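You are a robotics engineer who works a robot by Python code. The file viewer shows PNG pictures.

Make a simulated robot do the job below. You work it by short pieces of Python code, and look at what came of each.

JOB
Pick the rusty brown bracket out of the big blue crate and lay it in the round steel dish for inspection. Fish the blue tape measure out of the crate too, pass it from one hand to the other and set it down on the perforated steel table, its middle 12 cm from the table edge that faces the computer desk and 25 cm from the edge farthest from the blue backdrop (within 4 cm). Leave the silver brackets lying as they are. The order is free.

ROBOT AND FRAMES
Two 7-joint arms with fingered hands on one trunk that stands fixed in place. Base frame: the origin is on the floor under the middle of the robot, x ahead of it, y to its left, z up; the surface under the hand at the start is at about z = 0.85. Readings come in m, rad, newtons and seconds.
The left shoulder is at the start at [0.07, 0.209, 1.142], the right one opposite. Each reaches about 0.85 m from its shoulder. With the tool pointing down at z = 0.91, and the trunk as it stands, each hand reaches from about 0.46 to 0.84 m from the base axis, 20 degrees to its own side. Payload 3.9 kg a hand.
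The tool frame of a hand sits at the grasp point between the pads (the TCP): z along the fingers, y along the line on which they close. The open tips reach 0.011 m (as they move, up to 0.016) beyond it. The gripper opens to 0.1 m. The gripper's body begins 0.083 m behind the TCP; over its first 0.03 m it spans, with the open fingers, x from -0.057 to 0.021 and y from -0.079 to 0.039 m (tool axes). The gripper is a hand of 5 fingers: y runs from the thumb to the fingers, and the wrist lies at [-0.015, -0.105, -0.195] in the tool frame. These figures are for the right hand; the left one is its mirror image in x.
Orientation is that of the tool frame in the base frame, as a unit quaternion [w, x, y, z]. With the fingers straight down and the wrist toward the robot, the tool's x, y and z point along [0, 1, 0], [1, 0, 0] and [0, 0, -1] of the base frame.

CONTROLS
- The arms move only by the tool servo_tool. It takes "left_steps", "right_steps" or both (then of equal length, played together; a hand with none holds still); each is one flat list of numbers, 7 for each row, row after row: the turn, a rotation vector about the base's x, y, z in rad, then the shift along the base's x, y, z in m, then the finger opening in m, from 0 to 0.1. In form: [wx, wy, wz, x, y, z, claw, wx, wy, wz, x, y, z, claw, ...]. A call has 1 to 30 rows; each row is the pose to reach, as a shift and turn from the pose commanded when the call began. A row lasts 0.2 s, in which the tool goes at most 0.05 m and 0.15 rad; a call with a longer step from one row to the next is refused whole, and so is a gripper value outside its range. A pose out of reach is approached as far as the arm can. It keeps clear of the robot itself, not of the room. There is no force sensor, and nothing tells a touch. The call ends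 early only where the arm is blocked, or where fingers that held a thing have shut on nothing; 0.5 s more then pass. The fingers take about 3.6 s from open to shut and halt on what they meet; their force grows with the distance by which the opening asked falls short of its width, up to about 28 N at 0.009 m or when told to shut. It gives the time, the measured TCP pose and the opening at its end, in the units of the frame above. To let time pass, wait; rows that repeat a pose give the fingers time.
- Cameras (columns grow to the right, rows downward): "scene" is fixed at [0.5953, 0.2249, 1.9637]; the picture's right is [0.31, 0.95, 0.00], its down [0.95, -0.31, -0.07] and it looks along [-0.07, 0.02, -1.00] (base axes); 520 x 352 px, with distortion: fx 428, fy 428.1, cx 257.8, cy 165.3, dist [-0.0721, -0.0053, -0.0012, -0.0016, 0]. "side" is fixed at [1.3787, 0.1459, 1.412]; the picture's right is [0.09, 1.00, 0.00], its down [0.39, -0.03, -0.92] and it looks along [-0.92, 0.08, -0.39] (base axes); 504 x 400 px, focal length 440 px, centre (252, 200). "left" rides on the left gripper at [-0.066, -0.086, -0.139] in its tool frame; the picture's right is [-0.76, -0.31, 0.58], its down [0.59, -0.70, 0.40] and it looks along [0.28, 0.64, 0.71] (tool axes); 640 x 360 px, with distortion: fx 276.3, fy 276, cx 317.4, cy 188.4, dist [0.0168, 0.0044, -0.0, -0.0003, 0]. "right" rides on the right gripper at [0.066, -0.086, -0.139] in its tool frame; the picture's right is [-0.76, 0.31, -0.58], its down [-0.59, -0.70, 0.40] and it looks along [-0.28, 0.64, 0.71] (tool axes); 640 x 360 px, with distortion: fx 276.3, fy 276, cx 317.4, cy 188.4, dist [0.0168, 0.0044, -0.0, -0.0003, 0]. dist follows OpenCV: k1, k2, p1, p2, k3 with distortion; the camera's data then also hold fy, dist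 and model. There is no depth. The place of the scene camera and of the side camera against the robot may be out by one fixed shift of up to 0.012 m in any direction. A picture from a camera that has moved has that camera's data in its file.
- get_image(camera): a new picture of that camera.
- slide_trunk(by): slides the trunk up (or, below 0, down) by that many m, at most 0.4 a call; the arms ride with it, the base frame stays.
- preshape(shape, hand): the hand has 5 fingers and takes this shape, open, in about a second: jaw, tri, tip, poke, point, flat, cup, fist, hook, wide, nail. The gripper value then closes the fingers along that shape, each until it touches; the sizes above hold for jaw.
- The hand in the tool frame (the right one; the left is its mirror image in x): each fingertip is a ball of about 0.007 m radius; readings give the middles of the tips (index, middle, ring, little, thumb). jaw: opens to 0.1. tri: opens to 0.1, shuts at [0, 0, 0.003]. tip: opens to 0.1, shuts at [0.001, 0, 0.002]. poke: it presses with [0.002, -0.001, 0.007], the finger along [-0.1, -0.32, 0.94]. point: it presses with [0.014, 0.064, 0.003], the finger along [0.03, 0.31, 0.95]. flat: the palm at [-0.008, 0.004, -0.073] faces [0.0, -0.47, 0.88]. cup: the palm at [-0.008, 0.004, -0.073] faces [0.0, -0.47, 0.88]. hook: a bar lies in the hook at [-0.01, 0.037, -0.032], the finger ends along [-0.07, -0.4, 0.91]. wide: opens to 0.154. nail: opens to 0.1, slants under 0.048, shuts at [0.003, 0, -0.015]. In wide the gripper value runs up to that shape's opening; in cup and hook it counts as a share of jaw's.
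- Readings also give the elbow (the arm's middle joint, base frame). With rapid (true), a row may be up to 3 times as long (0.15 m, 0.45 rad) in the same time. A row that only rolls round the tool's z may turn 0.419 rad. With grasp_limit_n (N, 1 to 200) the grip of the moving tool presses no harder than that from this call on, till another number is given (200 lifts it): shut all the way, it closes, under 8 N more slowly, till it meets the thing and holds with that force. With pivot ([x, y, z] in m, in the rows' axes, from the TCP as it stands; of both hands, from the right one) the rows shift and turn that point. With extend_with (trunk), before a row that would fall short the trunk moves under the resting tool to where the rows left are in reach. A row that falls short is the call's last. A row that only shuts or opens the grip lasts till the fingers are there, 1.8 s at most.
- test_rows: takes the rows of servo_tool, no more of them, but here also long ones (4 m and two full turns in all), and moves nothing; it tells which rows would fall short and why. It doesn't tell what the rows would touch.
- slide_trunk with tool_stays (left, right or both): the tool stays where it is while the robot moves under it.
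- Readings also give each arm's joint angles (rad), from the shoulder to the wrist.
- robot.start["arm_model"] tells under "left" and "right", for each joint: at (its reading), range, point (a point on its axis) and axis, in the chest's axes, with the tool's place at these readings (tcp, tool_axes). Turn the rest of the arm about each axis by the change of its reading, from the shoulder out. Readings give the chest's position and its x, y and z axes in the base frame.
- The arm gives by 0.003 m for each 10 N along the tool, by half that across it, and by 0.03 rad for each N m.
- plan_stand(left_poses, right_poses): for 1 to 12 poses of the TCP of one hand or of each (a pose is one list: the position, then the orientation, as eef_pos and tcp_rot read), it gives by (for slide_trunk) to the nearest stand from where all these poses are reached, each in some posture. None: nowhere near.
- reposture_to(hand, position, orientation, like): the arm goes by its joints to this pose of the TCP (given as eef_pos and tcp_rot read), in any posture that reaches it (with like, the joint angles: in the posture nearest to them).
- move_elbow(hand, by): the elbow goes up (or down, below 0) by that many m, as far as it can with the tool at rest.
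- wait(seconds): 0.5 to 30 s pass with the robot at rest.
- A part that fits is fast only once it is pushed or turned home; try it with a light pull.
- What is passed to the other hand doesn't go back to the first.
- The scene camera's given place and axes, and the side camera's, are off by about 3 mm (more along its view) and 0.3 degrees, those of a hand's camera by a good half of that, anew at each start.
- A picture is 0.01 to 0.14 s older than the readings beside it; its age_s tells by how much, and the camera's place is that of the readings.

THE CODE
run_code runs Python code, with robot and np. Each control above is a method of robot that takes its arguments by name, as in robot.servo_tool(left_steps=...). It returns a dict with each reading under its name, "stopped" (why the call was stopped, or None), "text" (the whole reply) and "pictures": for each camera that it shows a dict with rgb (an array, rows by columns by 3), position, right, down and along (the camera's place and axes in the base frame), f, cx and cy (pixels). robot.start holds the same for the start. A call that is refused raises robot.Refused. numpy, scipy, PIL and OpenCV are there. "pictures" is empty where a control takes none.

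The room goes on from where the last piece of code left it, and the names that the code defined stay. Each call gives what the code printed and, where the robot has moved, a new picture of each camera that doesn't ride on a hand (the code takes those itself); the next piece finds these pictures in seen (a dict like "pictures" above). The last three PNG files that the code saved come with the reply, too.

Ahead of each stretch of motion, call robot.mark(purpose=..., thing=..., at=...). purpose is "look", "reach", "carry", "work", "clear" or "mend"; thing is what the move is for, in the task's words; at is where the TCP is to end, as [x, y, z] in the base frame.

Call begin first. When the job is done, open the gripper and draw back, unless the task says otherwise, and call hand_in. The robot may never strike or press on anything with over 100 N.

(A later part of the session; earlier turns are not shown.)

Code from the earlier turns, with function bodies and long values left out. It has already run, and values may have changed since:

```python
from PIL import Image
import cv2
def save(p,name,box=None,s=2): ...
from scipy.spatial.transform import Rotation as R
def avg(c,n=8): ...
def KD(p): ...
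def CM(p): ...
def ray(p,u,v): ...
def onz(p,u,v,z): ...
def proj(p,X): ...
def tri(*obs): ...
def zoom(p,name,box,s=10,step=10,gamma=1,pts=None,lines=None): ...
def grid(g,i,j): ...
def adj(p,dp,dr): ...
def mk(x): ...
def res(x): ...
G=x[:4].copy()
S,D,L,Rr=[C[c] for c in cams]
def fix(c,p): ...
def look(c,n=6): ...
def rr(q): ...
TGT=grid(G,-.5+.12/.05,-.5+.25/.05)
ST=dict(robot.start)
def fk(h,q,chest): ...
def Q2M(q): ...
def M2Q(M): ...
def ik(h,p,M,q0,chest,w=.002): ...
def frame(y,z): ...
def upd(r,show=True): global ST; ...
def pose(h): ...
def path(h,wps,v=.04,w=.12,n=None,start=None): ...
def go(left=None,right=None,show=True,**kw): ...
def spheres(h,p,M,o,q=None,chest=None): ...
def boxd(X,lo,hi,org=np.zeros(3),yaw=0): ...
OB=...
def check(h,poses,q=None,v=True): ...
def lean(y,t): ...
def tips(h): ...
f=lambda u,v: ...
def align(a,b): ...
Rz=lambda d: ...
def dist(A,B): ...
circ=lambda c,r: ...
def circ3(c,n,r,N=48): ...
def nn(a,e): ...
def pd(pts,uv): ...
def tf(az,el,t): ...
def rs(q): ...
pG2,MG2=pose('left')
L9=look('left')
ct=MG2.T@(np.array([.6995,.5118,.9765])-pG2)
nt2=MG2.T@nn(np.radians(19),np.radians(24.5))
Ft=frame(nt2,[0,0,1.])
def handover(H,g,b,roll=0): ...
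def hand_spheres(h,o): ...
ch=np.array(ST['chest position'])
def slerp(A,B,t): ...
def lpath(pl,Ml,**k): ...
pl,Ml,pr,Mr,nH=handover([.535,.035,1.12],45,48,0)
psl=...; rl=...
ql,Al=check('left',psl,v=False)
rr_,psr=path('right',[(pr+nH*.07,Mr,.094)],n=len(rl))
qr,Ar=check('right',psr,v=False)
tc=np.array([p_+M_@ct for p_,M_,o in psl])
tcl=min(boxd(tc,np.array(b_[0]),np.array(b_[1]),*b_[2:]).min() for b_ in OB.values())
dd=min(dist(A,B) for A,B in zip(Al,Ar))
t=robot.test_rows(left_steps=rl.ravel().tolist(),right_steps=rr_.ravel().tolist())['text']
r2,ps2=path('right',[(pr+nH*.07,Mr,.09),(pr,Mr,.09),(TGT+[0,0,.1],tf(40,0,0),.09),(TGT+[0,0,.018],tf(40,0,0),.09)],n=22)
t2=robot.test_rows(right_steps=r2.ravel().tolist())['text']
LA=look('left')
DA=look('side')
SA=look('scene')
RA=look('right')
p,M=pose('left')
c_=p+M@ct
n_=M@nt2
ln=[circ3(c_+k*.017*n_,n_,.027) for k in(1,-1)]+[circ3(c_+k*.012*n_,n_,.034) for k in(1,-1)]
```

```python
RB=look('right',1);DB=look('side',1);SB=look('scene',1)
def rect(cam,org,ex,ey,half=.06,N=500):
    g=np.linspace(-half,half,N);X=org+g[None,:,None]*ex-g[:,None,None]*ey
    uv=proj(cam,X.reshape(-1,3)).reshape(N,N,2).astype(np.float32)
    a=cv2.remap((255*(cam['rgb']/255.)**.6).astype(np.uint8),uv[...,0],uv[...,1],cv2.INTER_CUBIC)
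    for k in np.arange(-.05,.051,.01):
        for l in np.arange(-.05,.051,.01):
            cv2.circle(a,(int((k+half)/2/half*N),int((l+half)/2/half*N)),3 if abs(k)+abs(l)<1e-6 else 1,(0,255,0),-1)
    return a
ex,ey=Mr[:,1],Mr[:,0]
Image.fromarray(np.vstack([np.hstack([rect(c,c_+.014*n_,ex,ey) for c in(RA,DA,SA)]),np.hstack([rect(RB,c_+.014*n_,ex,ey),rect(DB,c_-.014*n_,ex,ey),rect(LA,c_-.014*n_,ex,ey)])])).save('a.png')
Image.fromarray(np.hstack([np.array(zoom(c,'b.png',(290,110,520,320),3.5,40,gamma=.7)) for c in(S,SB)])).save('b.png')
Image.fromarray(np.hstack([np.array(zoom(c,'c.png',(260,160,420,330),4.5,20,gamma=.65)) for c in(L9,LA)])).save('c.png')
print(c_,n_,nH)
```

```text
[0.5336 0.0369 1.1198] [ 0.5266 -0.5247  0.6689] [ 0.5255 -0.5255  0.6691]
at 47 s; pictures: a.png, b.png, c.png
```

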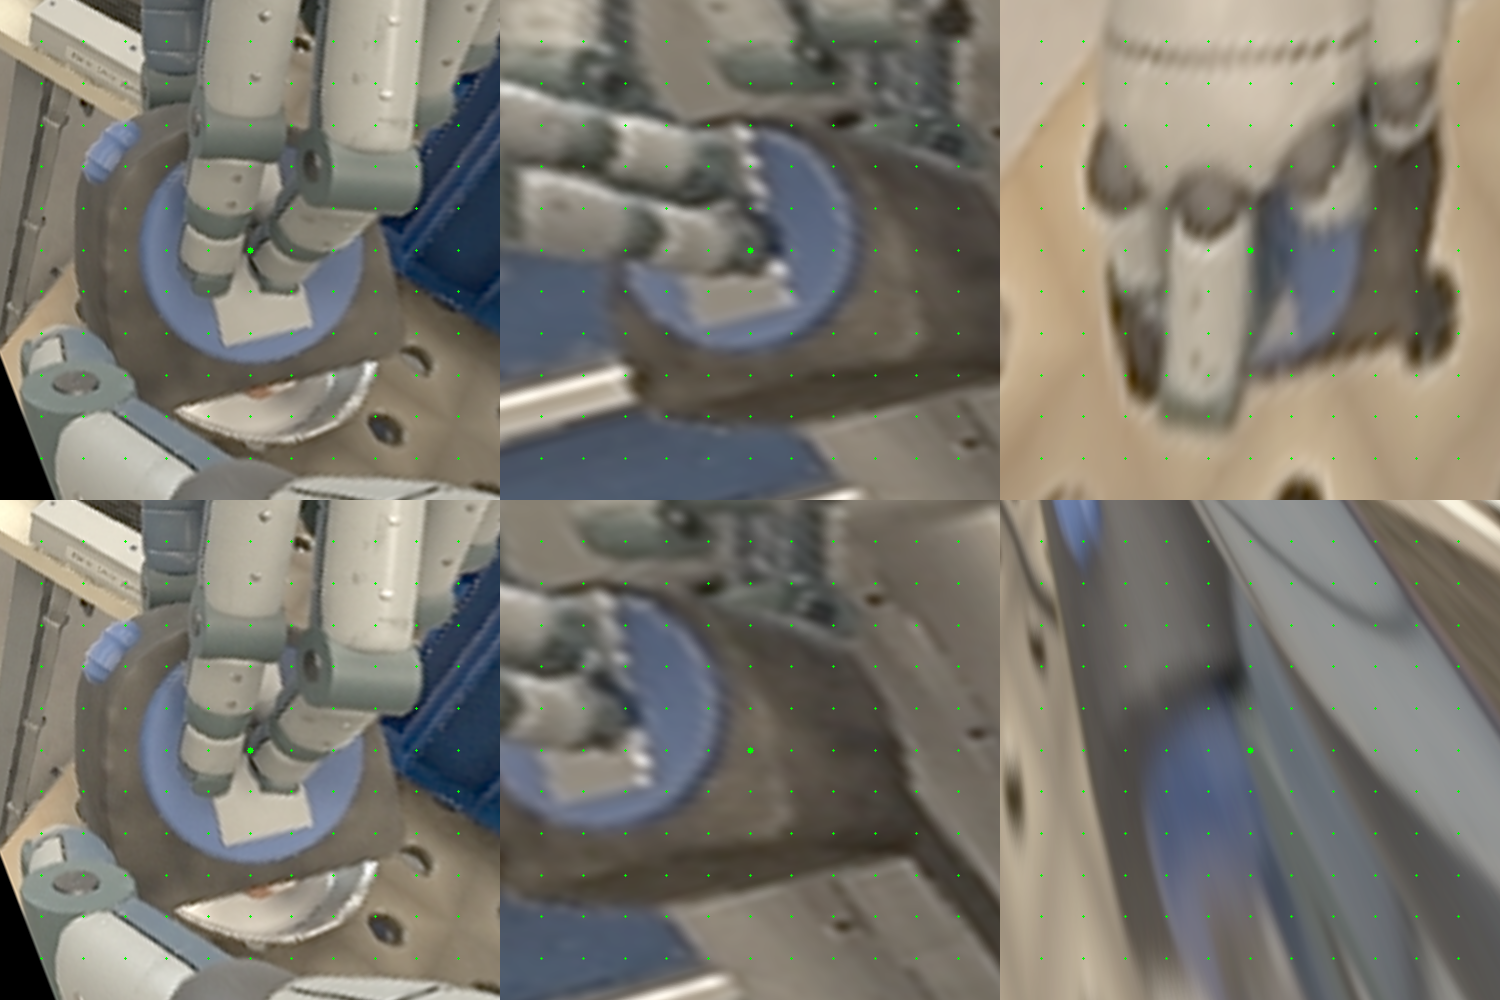

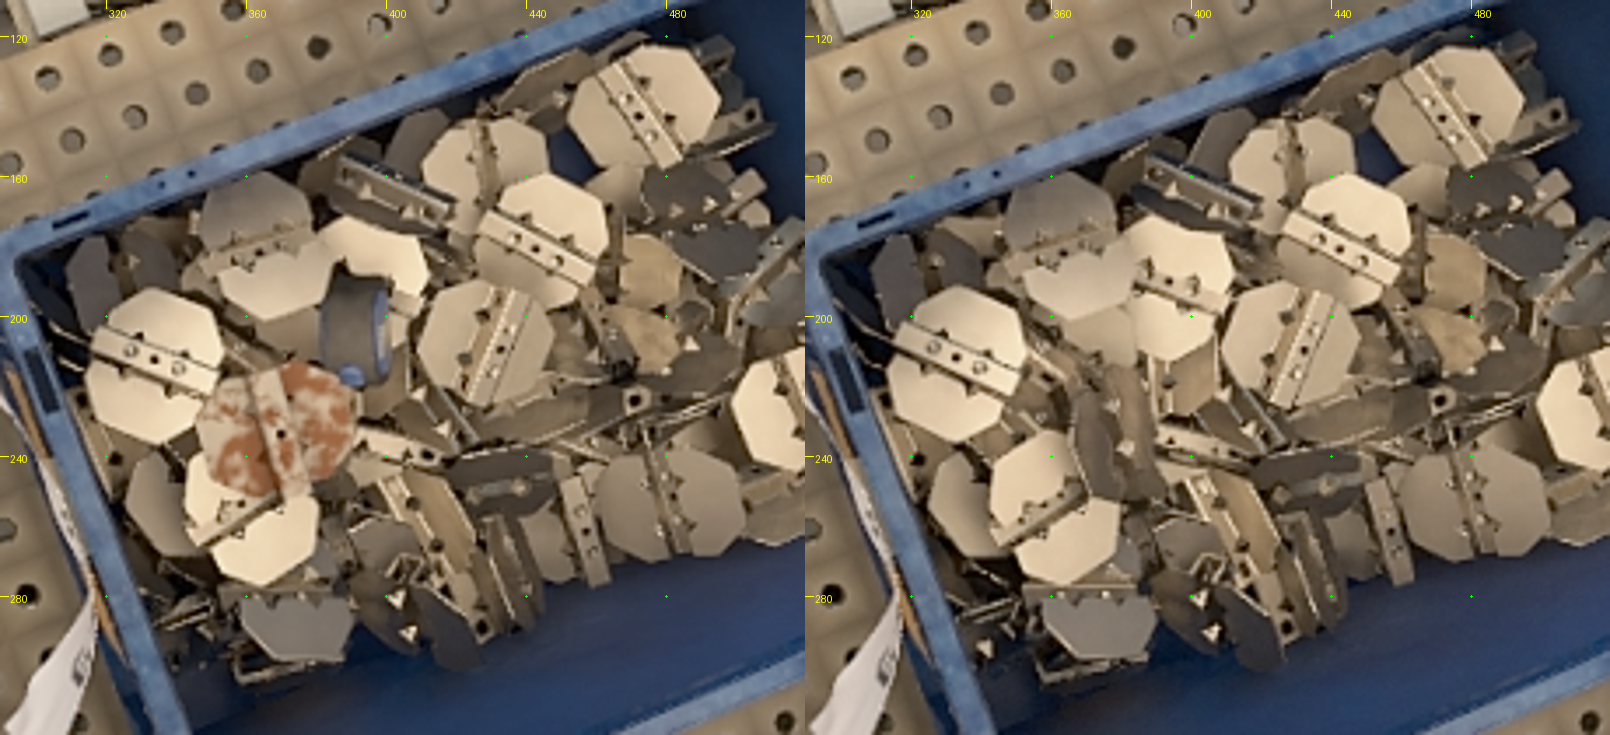

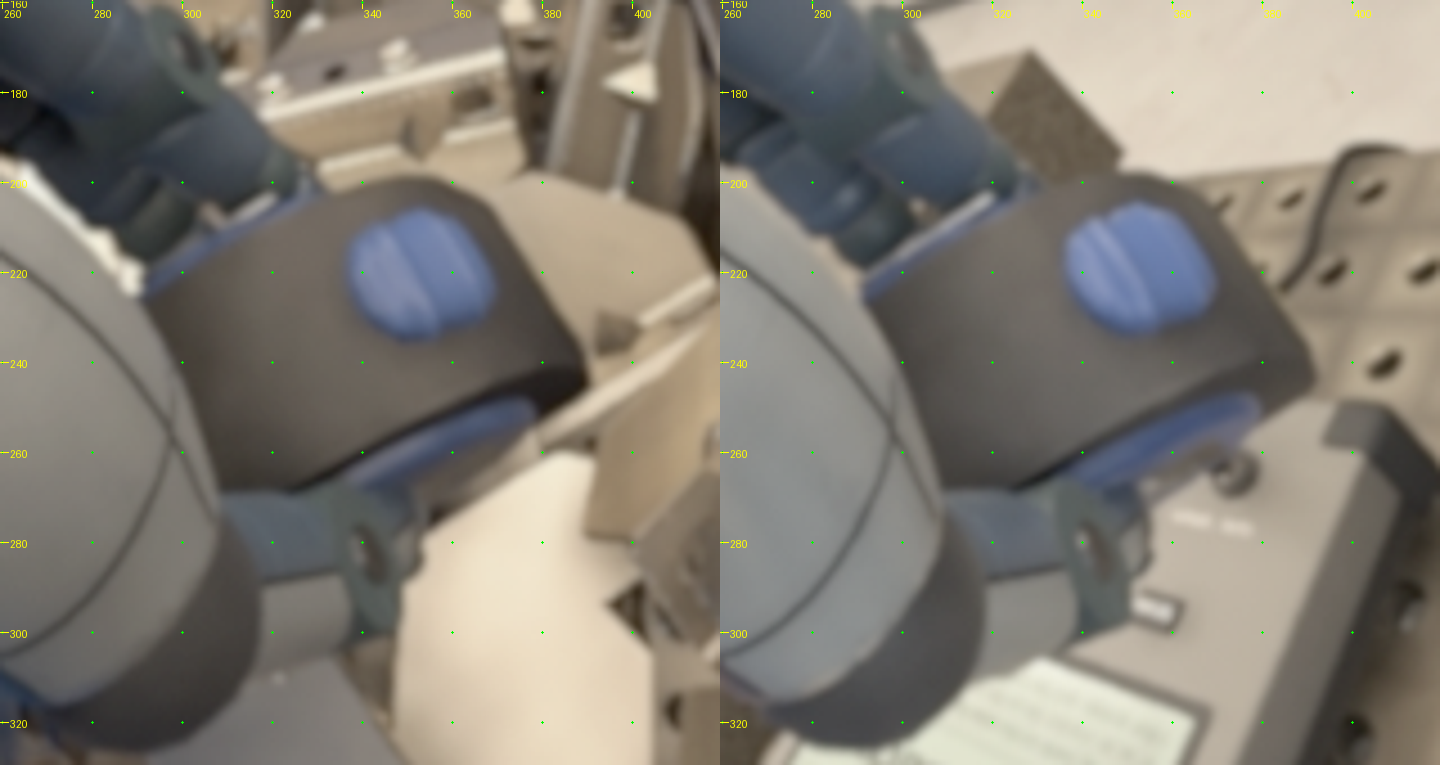

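```python
Mr2=R.from_rotvec(nH*np.radians(13)).as_matrix()@Mr
pr2=c_+.0015*n_-.003*Mr2[:,0]
rows,ps=path('right',[(pr2+.03*nH,Mr2,.094),(pr2,Mr2,.094)],v=.016,start=(pr+nH*.07,Mr,.094))
AL=spheres('left',*pose('left'),.03)
dd=[round(dist(AL,spheres('right',*x)),3) for x in ps];print(dd,dist(AL,spheres('right',pr2,Mr2,.066)))
t=robot.test_rows(right_steps=rows.ravel().tolist())['text'];print(t[:200]);assert t.startswith('every') and min(dd)>.004
robot.mark(purpose='reach',thing='blue tape measure',at=pr2.round(3).tolist())
go(right=rows,show=False);print(ST['stopped'],pose('right')[0],pr2,pose('left')[0],(tips('right')-c_)@Mr2)
RC=look('right',1);DC=look('side',1);LC=look('left',1)
zoom(RC,'a.png',(180,100,440,360),4,20,gamma=.7,lines=ln,pts=tips('right'))
zoom(DC,'b.png',(100,110,230,220),8,10,gamma=.7,pts=tips('right'))
zoom(LC,'c.png',(240,100,500,340),4,20,gamma=.7,pts=tips('right'))
```

```text
[np.float64(0.032), np.float64(0.026), np.float64(0.02), np.float64(0.018), np.float64(0.017), np.float64(0.014), np.float64(0.012)] 0.010681298145584885
every row is in reach
right fingertips at the last pose, as now bent (base frame): [[0.561, 0.079, 1.135], [0.571, 0.077, 1.119], [0.562, -0.007, 1.127], [0.572, -0.014, 1.124], [0.502, -0.008, 1.108]
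None [0.5363 0.0338 1.1183] [0.5362 0.0352 1.1186] [0.5274 0.0381 1.1299] [[ 0.0049  0.0529 -0.0026]
 [-0.0124  0.0532  0.002 ]
 [-0.027  -0.017  -0.043 ]
 [-0.0373 -0.0177 -0.0501]
 [-0.0042 -0.056   0.0009]]
at 52 s; pictures: scene, side, a.png, b.png, c.png
```

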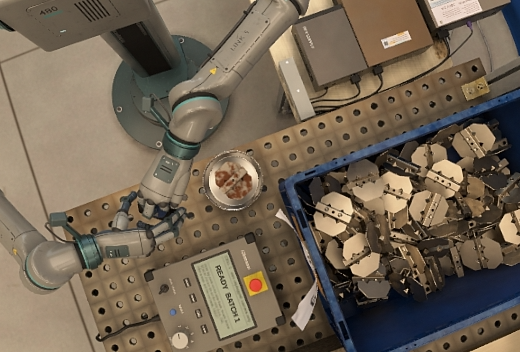

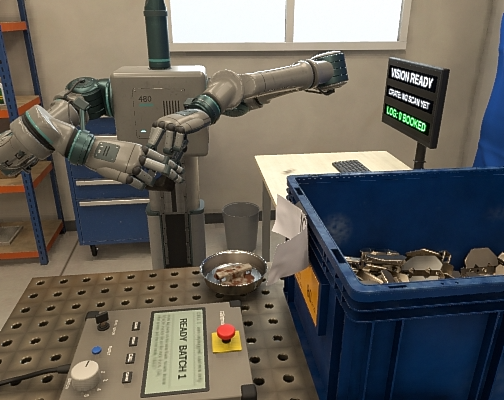

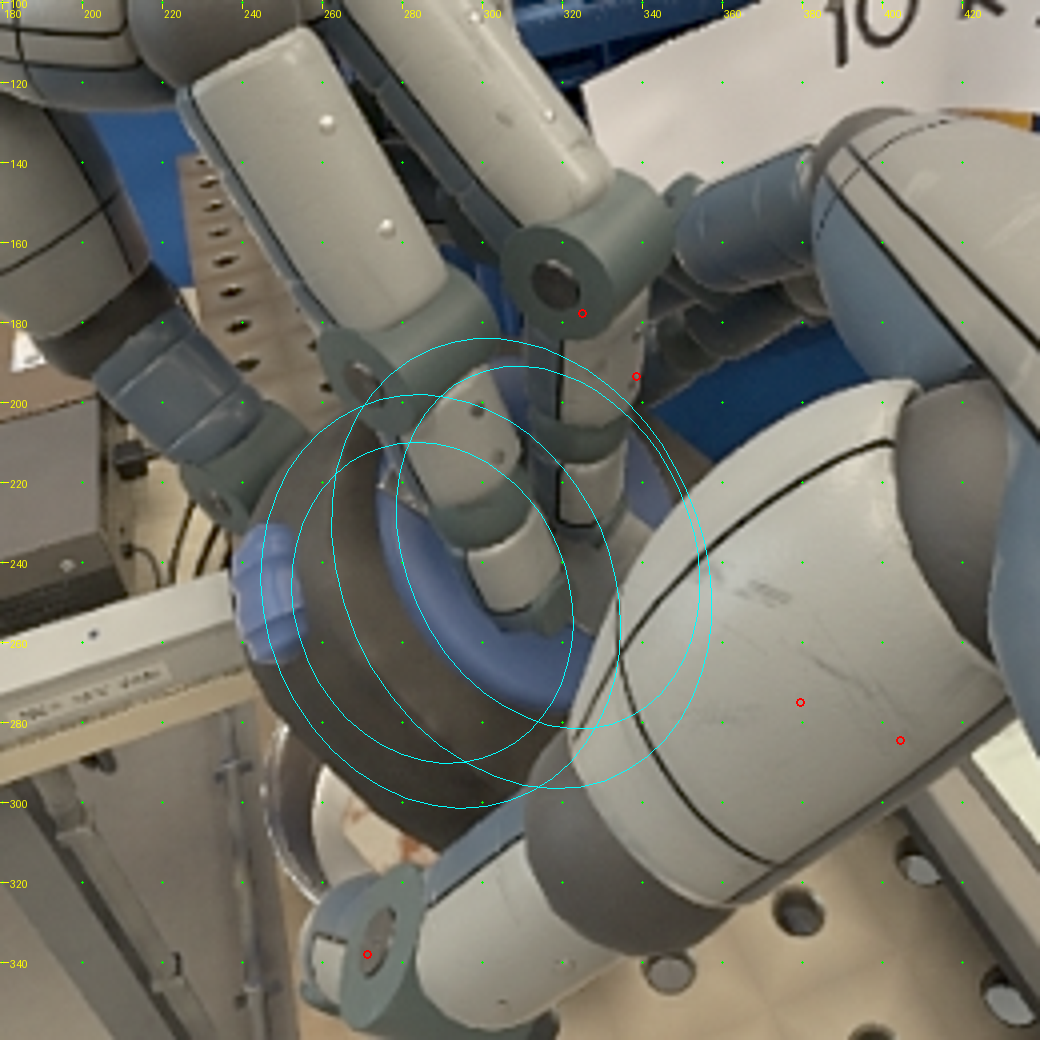

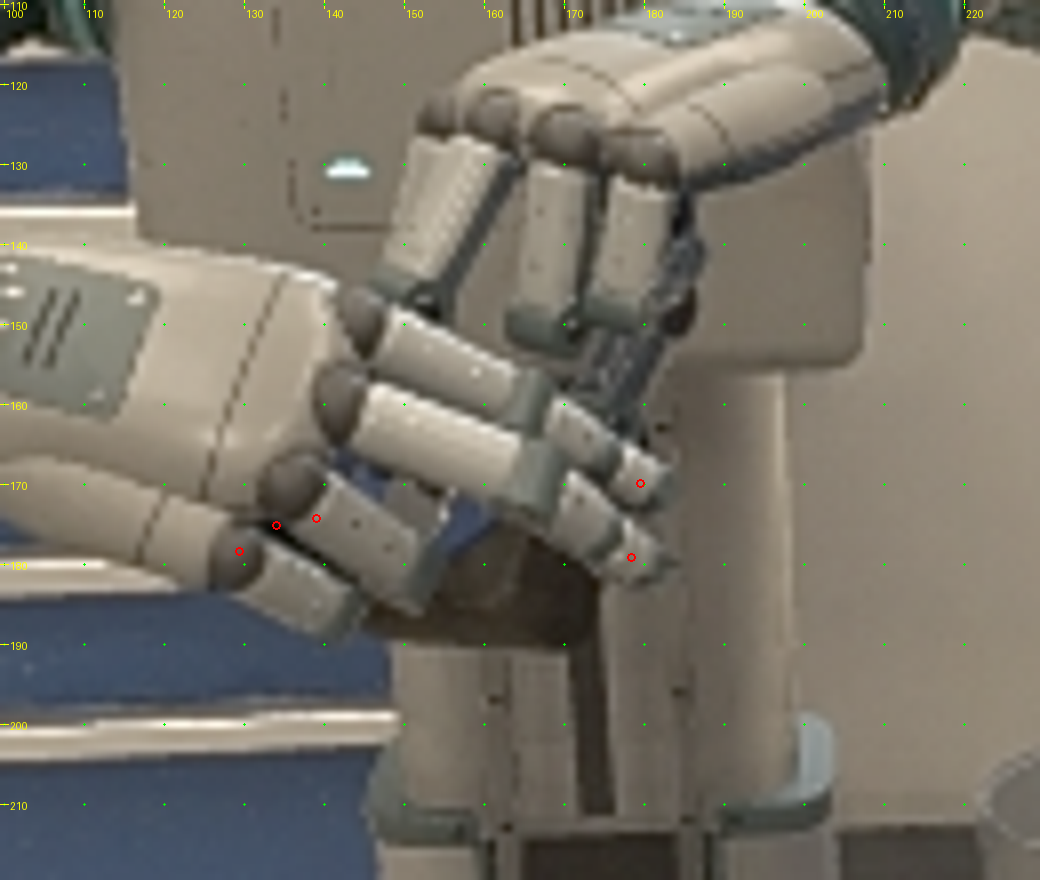

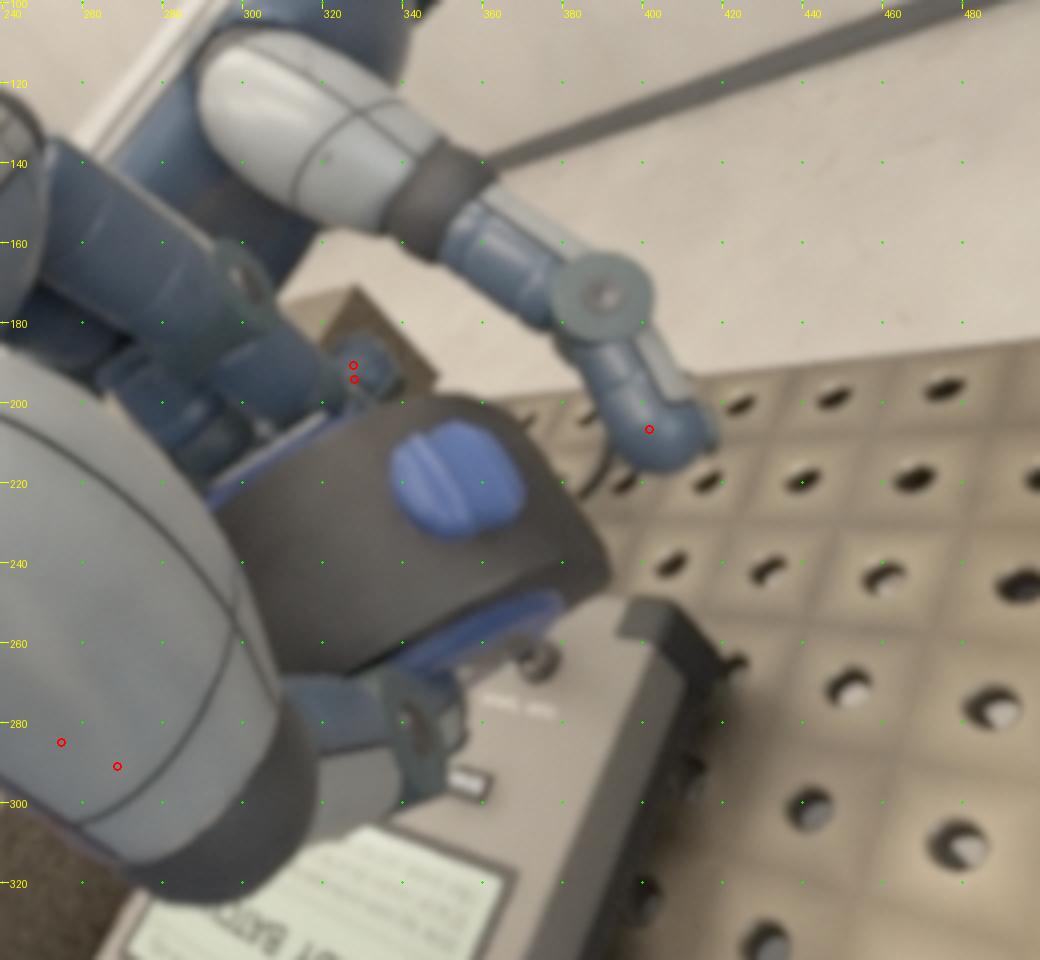

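```python
go(right=[[0,0,0,0,0,0,0]],grasp_limit_n=18,show=False)
print(ST['stopped'],ST['right_opening'],ST['left_opening'],pose('right')[0],pose('left')[0],(tips('right')-c_)@Mr2,ST['left_fingertips'])
RD=look('right',1);DD=look('side',1);LD=look('left',1);SD=look('scene',1)
zoom(RD,'a.png',(180,100,440,360),4,20,gamma=.7,pts=tips('right'))
zoom(SD,'b.png',(100,160,210,270),8,10,gamma=.7,pts=tips('right'))
zoom(LD,'c.png',(240,100,500,340),4,20,gamma=.7,pts=tips('right'))
```

```text
None 0.067 0.0244 [0.5364 0.0334 1.1203] [0.5272 0.0379 1.1297] [[ 0.0066  0.0391  0.0004]
 [-0.0117  0.0374  0.0005]
 [-0.0259 -0.0185 -0.0499]
 [-0.0326 -0.0187 -0.0588]
 [-0.0026 -0.0444 -0.0005]] [[-0.0099, 0.0191, 0.0042], [0.0086, 0.0182, 0.0048], [0.0222, -0.019, -0.0551], [0.0316, -0.0181, -0.0634], [-0.0014, -0.026, 0.0023]]
at 56 s; pictures: scene, side, a.png, b.png, c.png
```

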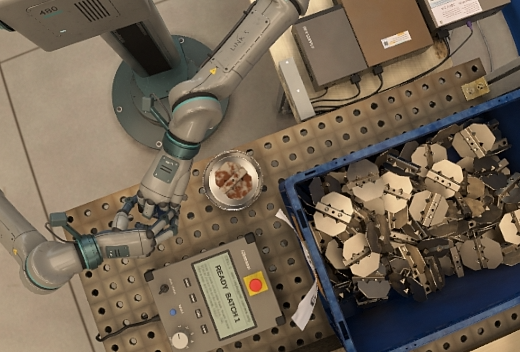

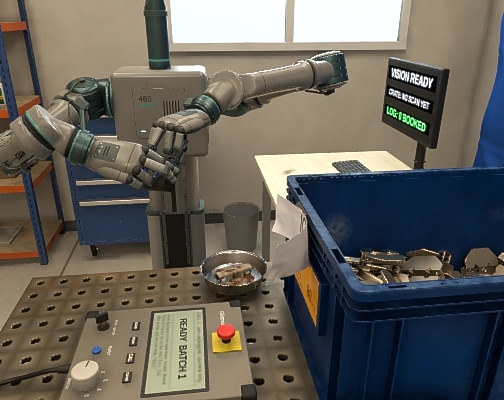

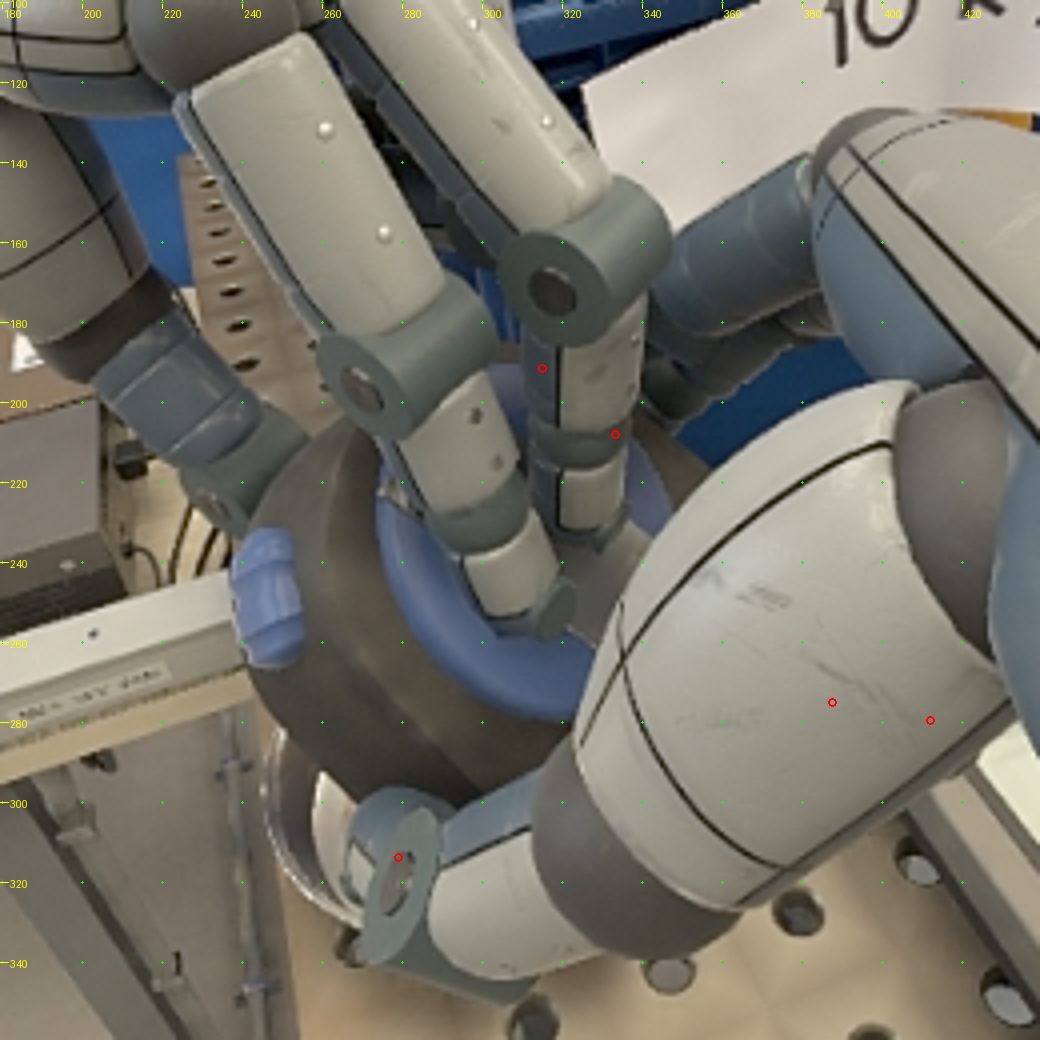

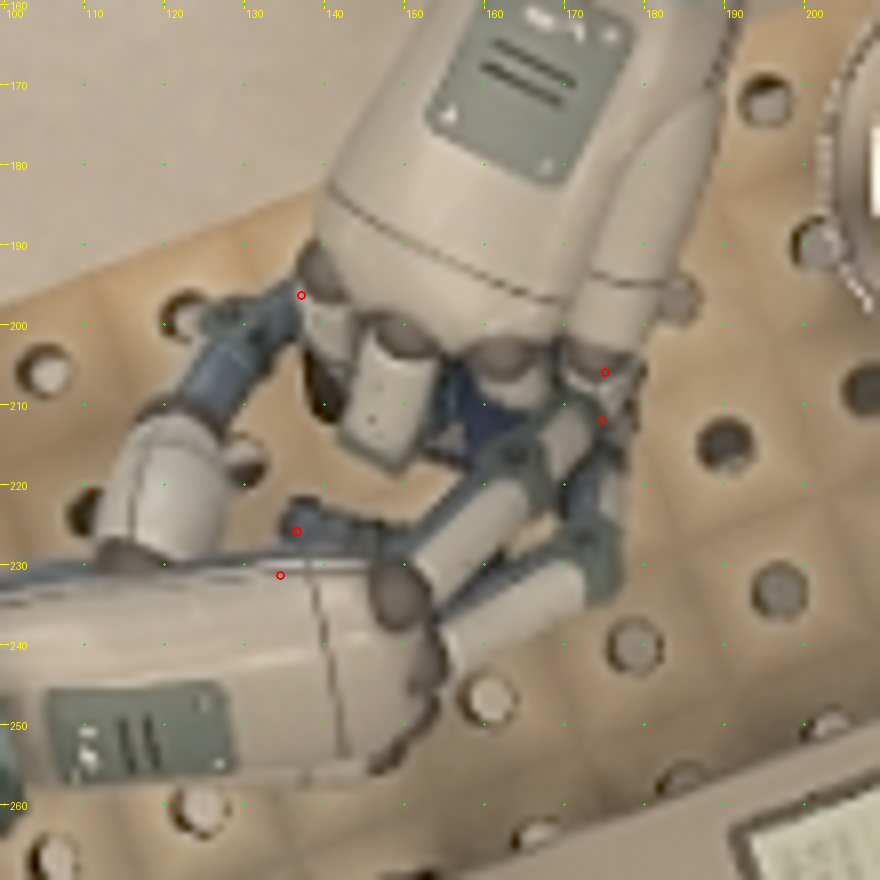

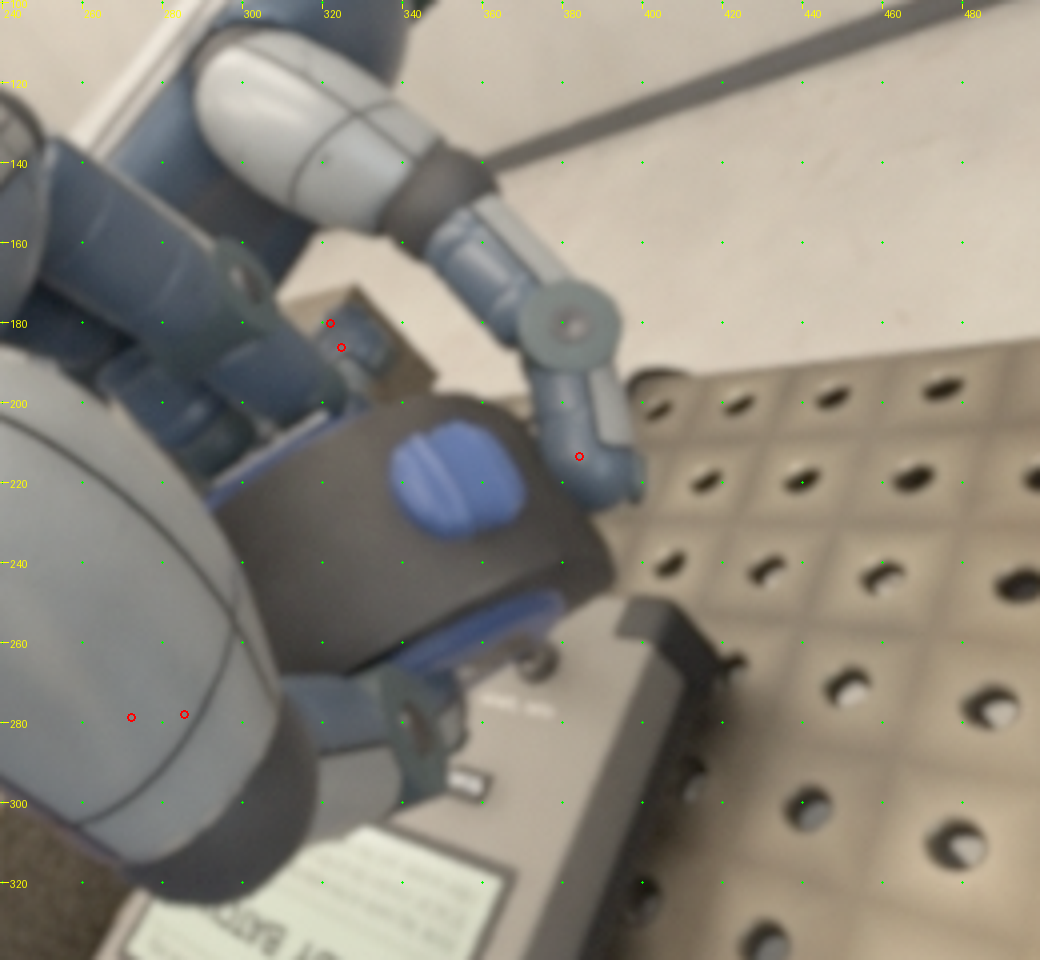

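```python
p,M=pose('left'); REST=np.array([.49,.14,1.235])
rows,ps=path('left',[(p+.05*ey-.002*n_,M,.052),(REST,Rz(12)@M,.06)],v=.025,start=(p,M,.052))
ARn=spheres('right',*pose('right'),.067);print([round(float(dist(ARn,spheres('left',*x))),3) for x in [(p,M,.052)]+ps])
t=robot.test_rows(left_steps=rows.ravel().tolist())['text'];print(t[:200]);assert t.startswith('every')
robot.mark(purpose='clear',thing='blue tape measure',at=REST.tolist())
go(left=[[0,0,0,0,0,0,.052]],show=False);print(ST['stopped'],ST['left_opening'],ST['right_opening'],ST['left_fingertips'])
assert ST['left_opening']>.042 and ST['right_opening']>.06
go(left=rows)
RE=look('right',2);DE=look('side',2);LE=look('left',2);SE=look('scene',2)
zoom(RE,'a.png',(200,130,420,360),4,20,gamma=.7,lines=ln)
zoom(SE,'b.png',(100,160,210,270),8,10,gamma=.7,lines=ln)
zoom(LE,'c.png',(240,100,500,340),4,20,gamma=.7,lines=ln)
```

```text
[0.007, 0.011, 0.018, 0.028, 0.038, 0.053, 0.071, 0.089, 0.101, 0.108]
every row is in reach
left fingertips at the last pose, as now bent (base frame): [[0.5, 0.121, 1.24], [0.509, 0.136, 1.24], [0.468, 0.18, 1.277], [0.472, 0.189, 1.285], [0.471, 0.15, 1.222]]
None 0.0547 0.0629 [[-0.0085, 0.0325, 0.0038], [0.0096, 0.0322, 0.0045], [0.0234, -0.0161, -0.0415], [0.0335, -0.0158, -0.0495], [0.0, -0.0344, 0.0026]]
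None 
 clock: 60.2
left_eef_pos: [0.4912, 0.139, 1.2354]
left_tcp_rot: [0.196, 0.855, 0.468, 0.107]
left_opening: 0.0606
left_shape: tri
left_fingertips: [[-0.0087, 0.0368, 0.0043], [0.0078, 0.0361, 0.0041], [0.0234, -0.0161, -0.0415], [0.0335, -0.0158, -0.0495], [-0.0001, -0.0383, 0.0031]]
left_joint angles: [2.498, 1.358, 1.192, 2.234, -1.239, -0.981, 0.709]
left_elbow: [0.1304, 0.4851, 1.2511]
right_eef_pos: [0.5359, 0.0342, 1.1182]
right_tcp_rot: [-0.356, 0.251, 0.878, 0.198]
right_opening: 0.0648
right_shape: tri
right_fingertips: [[0.0088, 0.0404, 0.0041], [-0.0094, 0.0383, 0.0042], [-0.0227, -0.0199, -0.0552], [-0.0323, -0.0166, -0.0626], [0.0001, -0.0419, 0.0041]]
right_joint angles: [1.183, 0.52, 2.25, 1.388, 1.595, 1.497, 2.691]
right_elbow: [0.3189, -0.3353, 1.1069]
left joints allow a turn about the tool's z of: [4.887, -2.094]
trunk travel left (down, up): [-0.832, 0.008]
chest position: [0.0, -0.0003, 1.1894]
chest axes: [[1.0, 0.0, -0.0004], [0.0, 1.0, 0.0001], [0.0004, -0.0001, 1.0]]
at 60 s; pictures: scene, side, a.png, b.png, c.png
```

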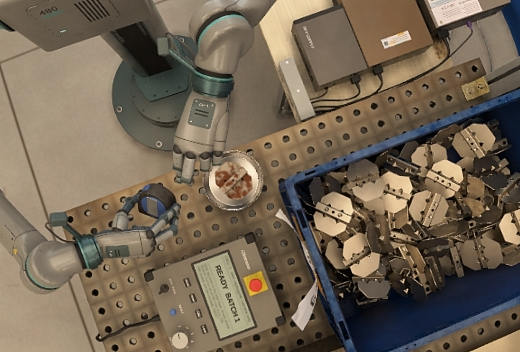

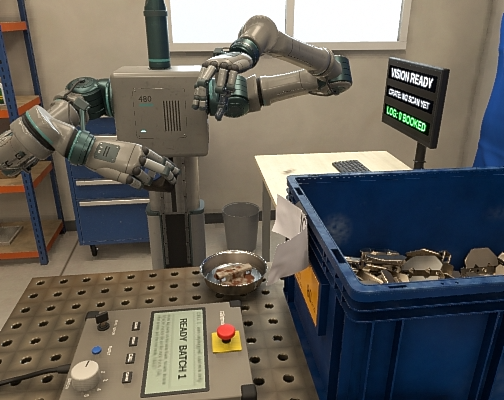

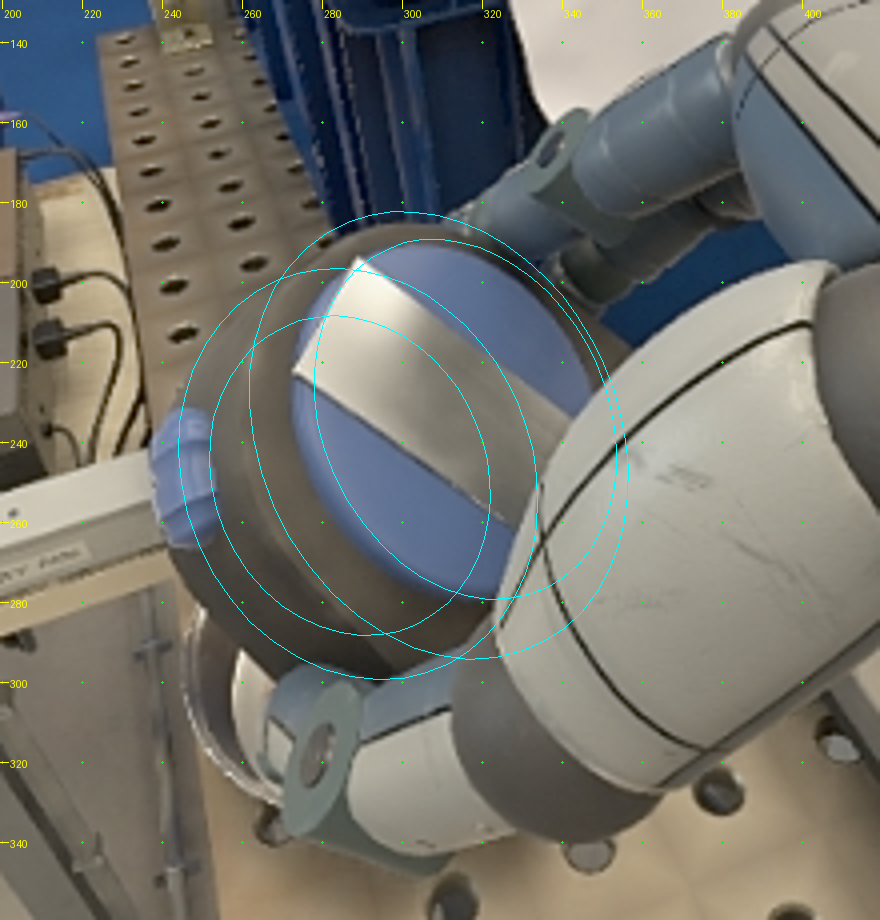

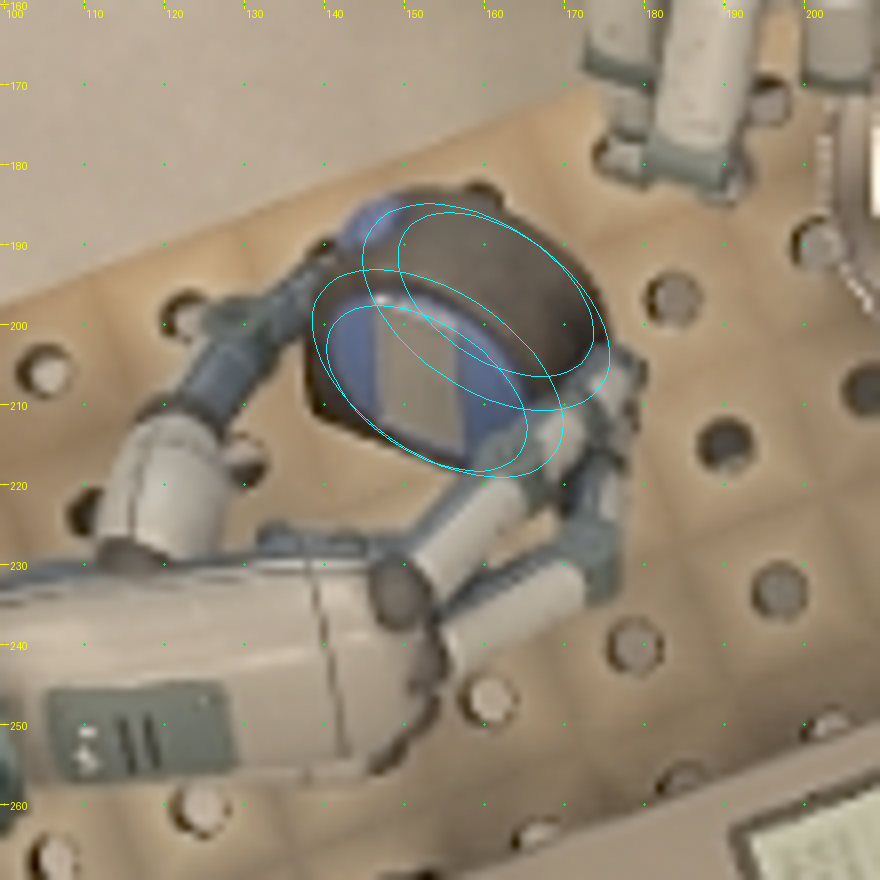

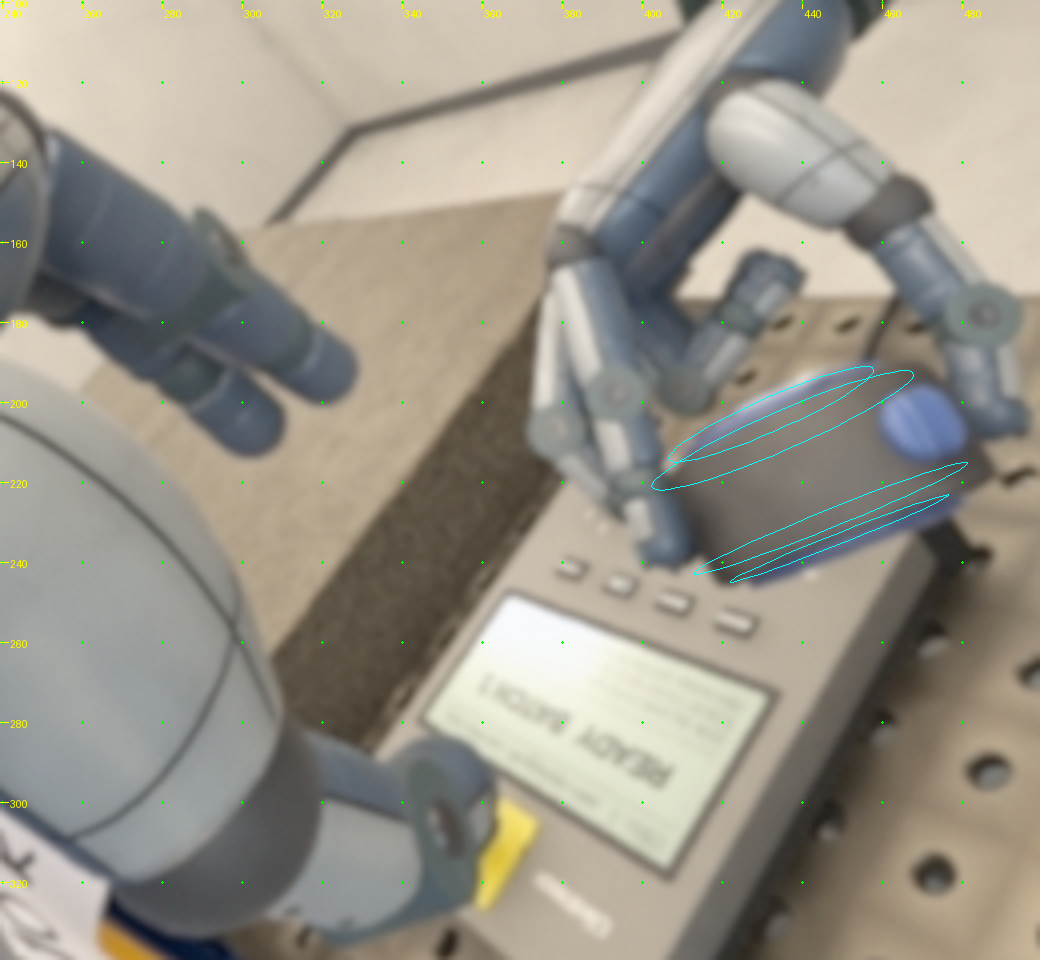

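```python
p,M=pose('right'); cr=M.T@(c_-.002*Mr2[:,1]-.001*n_-p); print(cr)
MP=tf(48,0,0); pP=TGT+[0,0,.0175]-MP@cr; print(pP)
assert np.linalg.norm(pP-TGT-[0,0,.019])<.008
rows,ps=path('right',[([.563,-.015,1.0],slerp(M,MP,.75),0),(pP+[0,0,.028],MP,0)],v=.032,w=.11)
check('right',ps[-3:])
t=robot.test_rows(right_steps=rows.ravel().tolist())['text'];print(t[:200]);assert t.startswith('every')
robot.mark(purpose='carry',thing='blue tape measure',at=pP.round(3).tolist())
go(right=rows,show=False);print(ST['stopped'],pose('right'),ST['right_opening'])
RF=look('right',2);DF=look('side',2)
gp=[grid(G,i,j) for i in range(0,5) for j in range(2,9)]
zoom(RF,'a.png',(0,0,640,360),2.4,40,gamma=.8,pts=gp)
p,M=pose('right');c2=p+M@cr;n2=-M[:,2]
ln2=[circ(c2+[0,0,k*.0175],.027) for k in(1,-1)]
zoom(DF,'b.png',(90,230,190,320),10,10,gamma=.7,lines=ln2)
```

```text
[ 0.0034 -0.001   0.0026]
[ 0.5751 -0.03    0.8684]
[ 0.572 -0.027  0.929] [1.07 0.67 2.   1.71 0.77 1.26 3.  ] err 0.0000 box 0.057 25 elb [ 0.29 -0.37  1.08]
[ 0.574 -0.029  0.907] [1.   0.66 2.03 1.71 0.68 1.25 3.  ] err 0.0000 box 0.045 25 elb [ 0.28 -0.36  1.07]
[ 0.575 -0.03   0.896] [0.97 0.65 2.04 1.7  0.64 1.25 3.  ] err 0.0000 table 0.037 0 elb [ 0.28 -0.36  1.06]
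every row is in reach
right fingertips at the last pose, as now bent (base frame): [[0.599, 0.003, 0.893], [0.61, -0.012, 0.893], [0.576, -0.06, 0.952], [0.584, -0.065, 0.96], [0.543, -0.057, 0.893]]
None (array([ 0.5747, -0.0305,  0.8978]), array([[-0.6657,  0.7462, -0.001 ],
       [ 0.7462,  0.6657,  0.0026],
       [ 0.0026,  0.001 , -1.    ]])) 0.0649
at 64 s; pictures: scene, side, a.png, b.png
```

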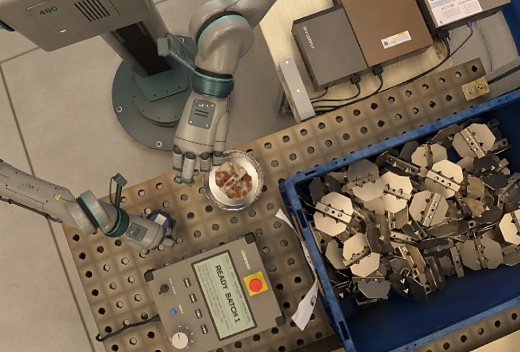

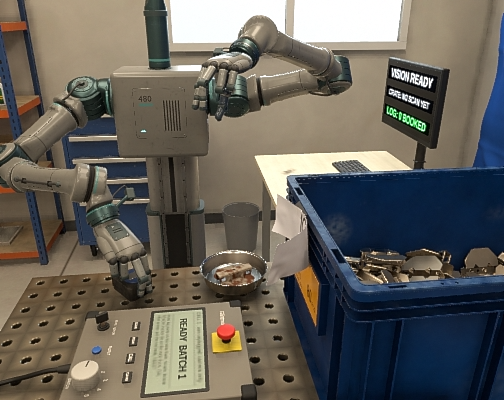

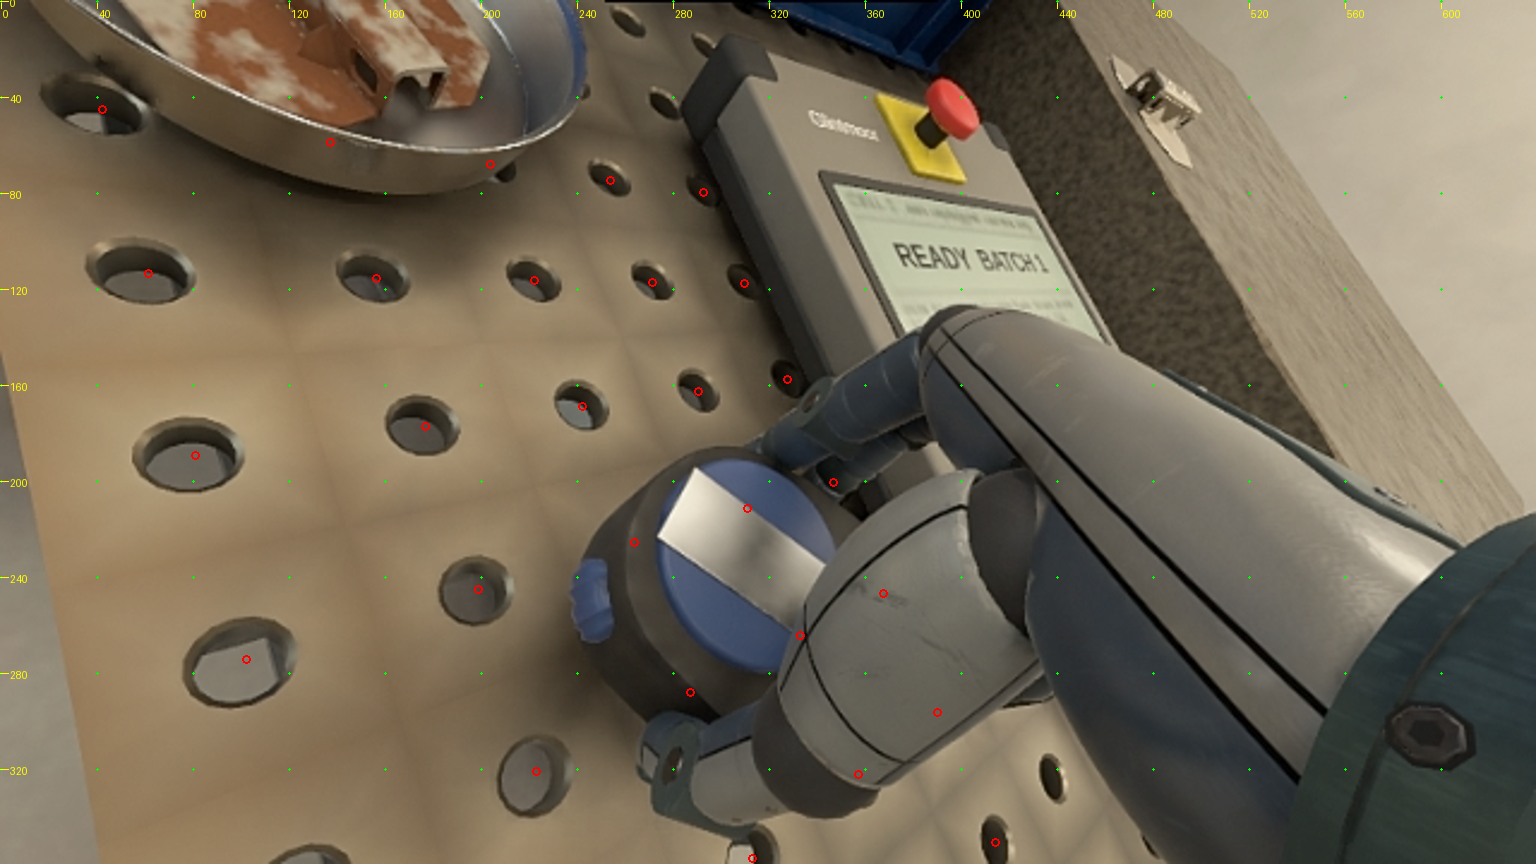

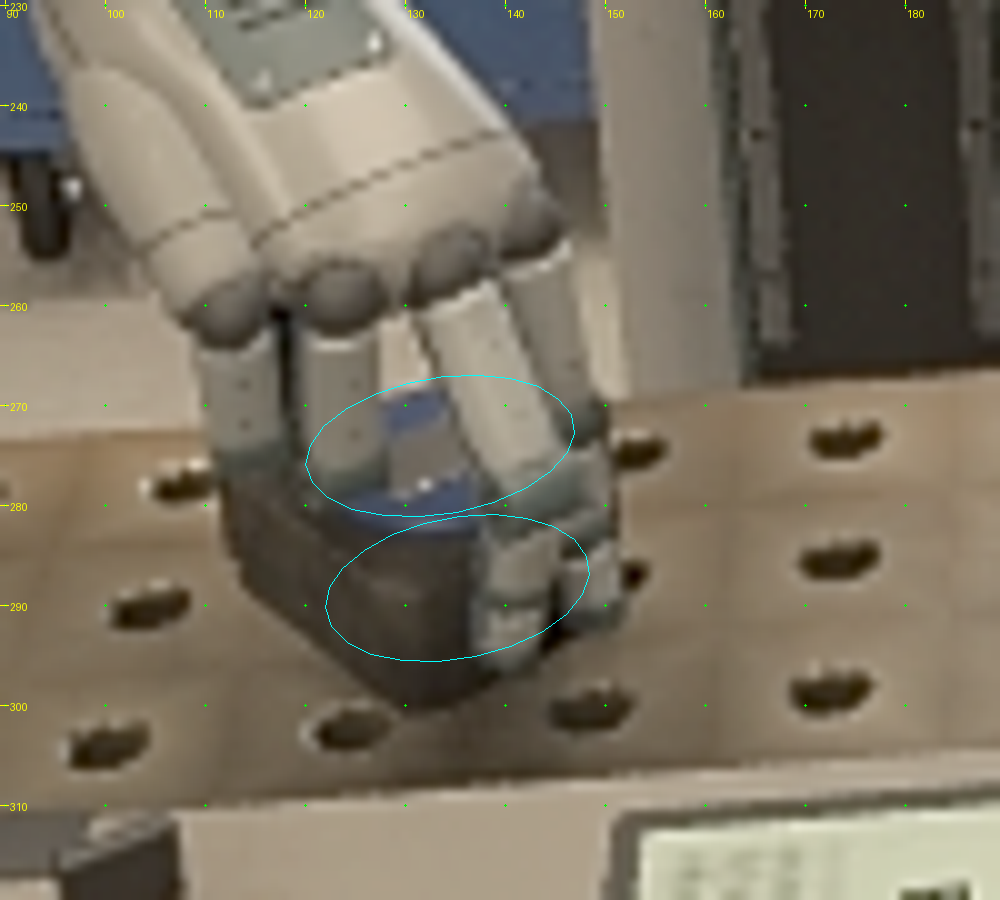

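```python
p,M=pose('right')
rows,ps=path('right',[([pP[0],pP[1],.8715],M,0)],v=.009)
go(right=rows,show=False);print(ST['stopped'],pose('right')[0],ST['right_opening'],ST['chest axes'])
DG=look('side',1)
robot.mark(purpose='clear',thing='blue tape measure',at=[.52,-.12,1.05])
go(right=[[0,0,0,0,0,0,.092]],show=False);print(ST['stopped'],pose('right')[0],ST['right_opening'],ST['right_fingertips'])
RG=look('right',1);DH=look('side',1)
zoom(RG,'a.png',(180,120,440,360),4,40,gamma=.8)
Image.fromarray(np.hstack([np.array(zoom(c,'b.png',(90,240,190,320),7,10,gamma=.65)) for c in(DG,DH)])).save('b.png')
```

```text
None [ 0.5757 -0.0299  0.8713] 0.0651 [[1.0, 0.0, -0.0002], [0.0, 1.0, 0.0001], [0.0002, -0.0001, 1.0]]
None [ 0.5756 -0.0299  0.8714] 0.0929 [[0.0086, 0.0528, 0.0014], [-0.0093, 0.0534, 0.0033], [-0.0244, -0.0175, -0.0412], [-0.0339, -0.016, -0.0494], [-0.0005, -0.0536, 0.0026]]
at 67 s; pictures: scene, side, a.png, b.png
```

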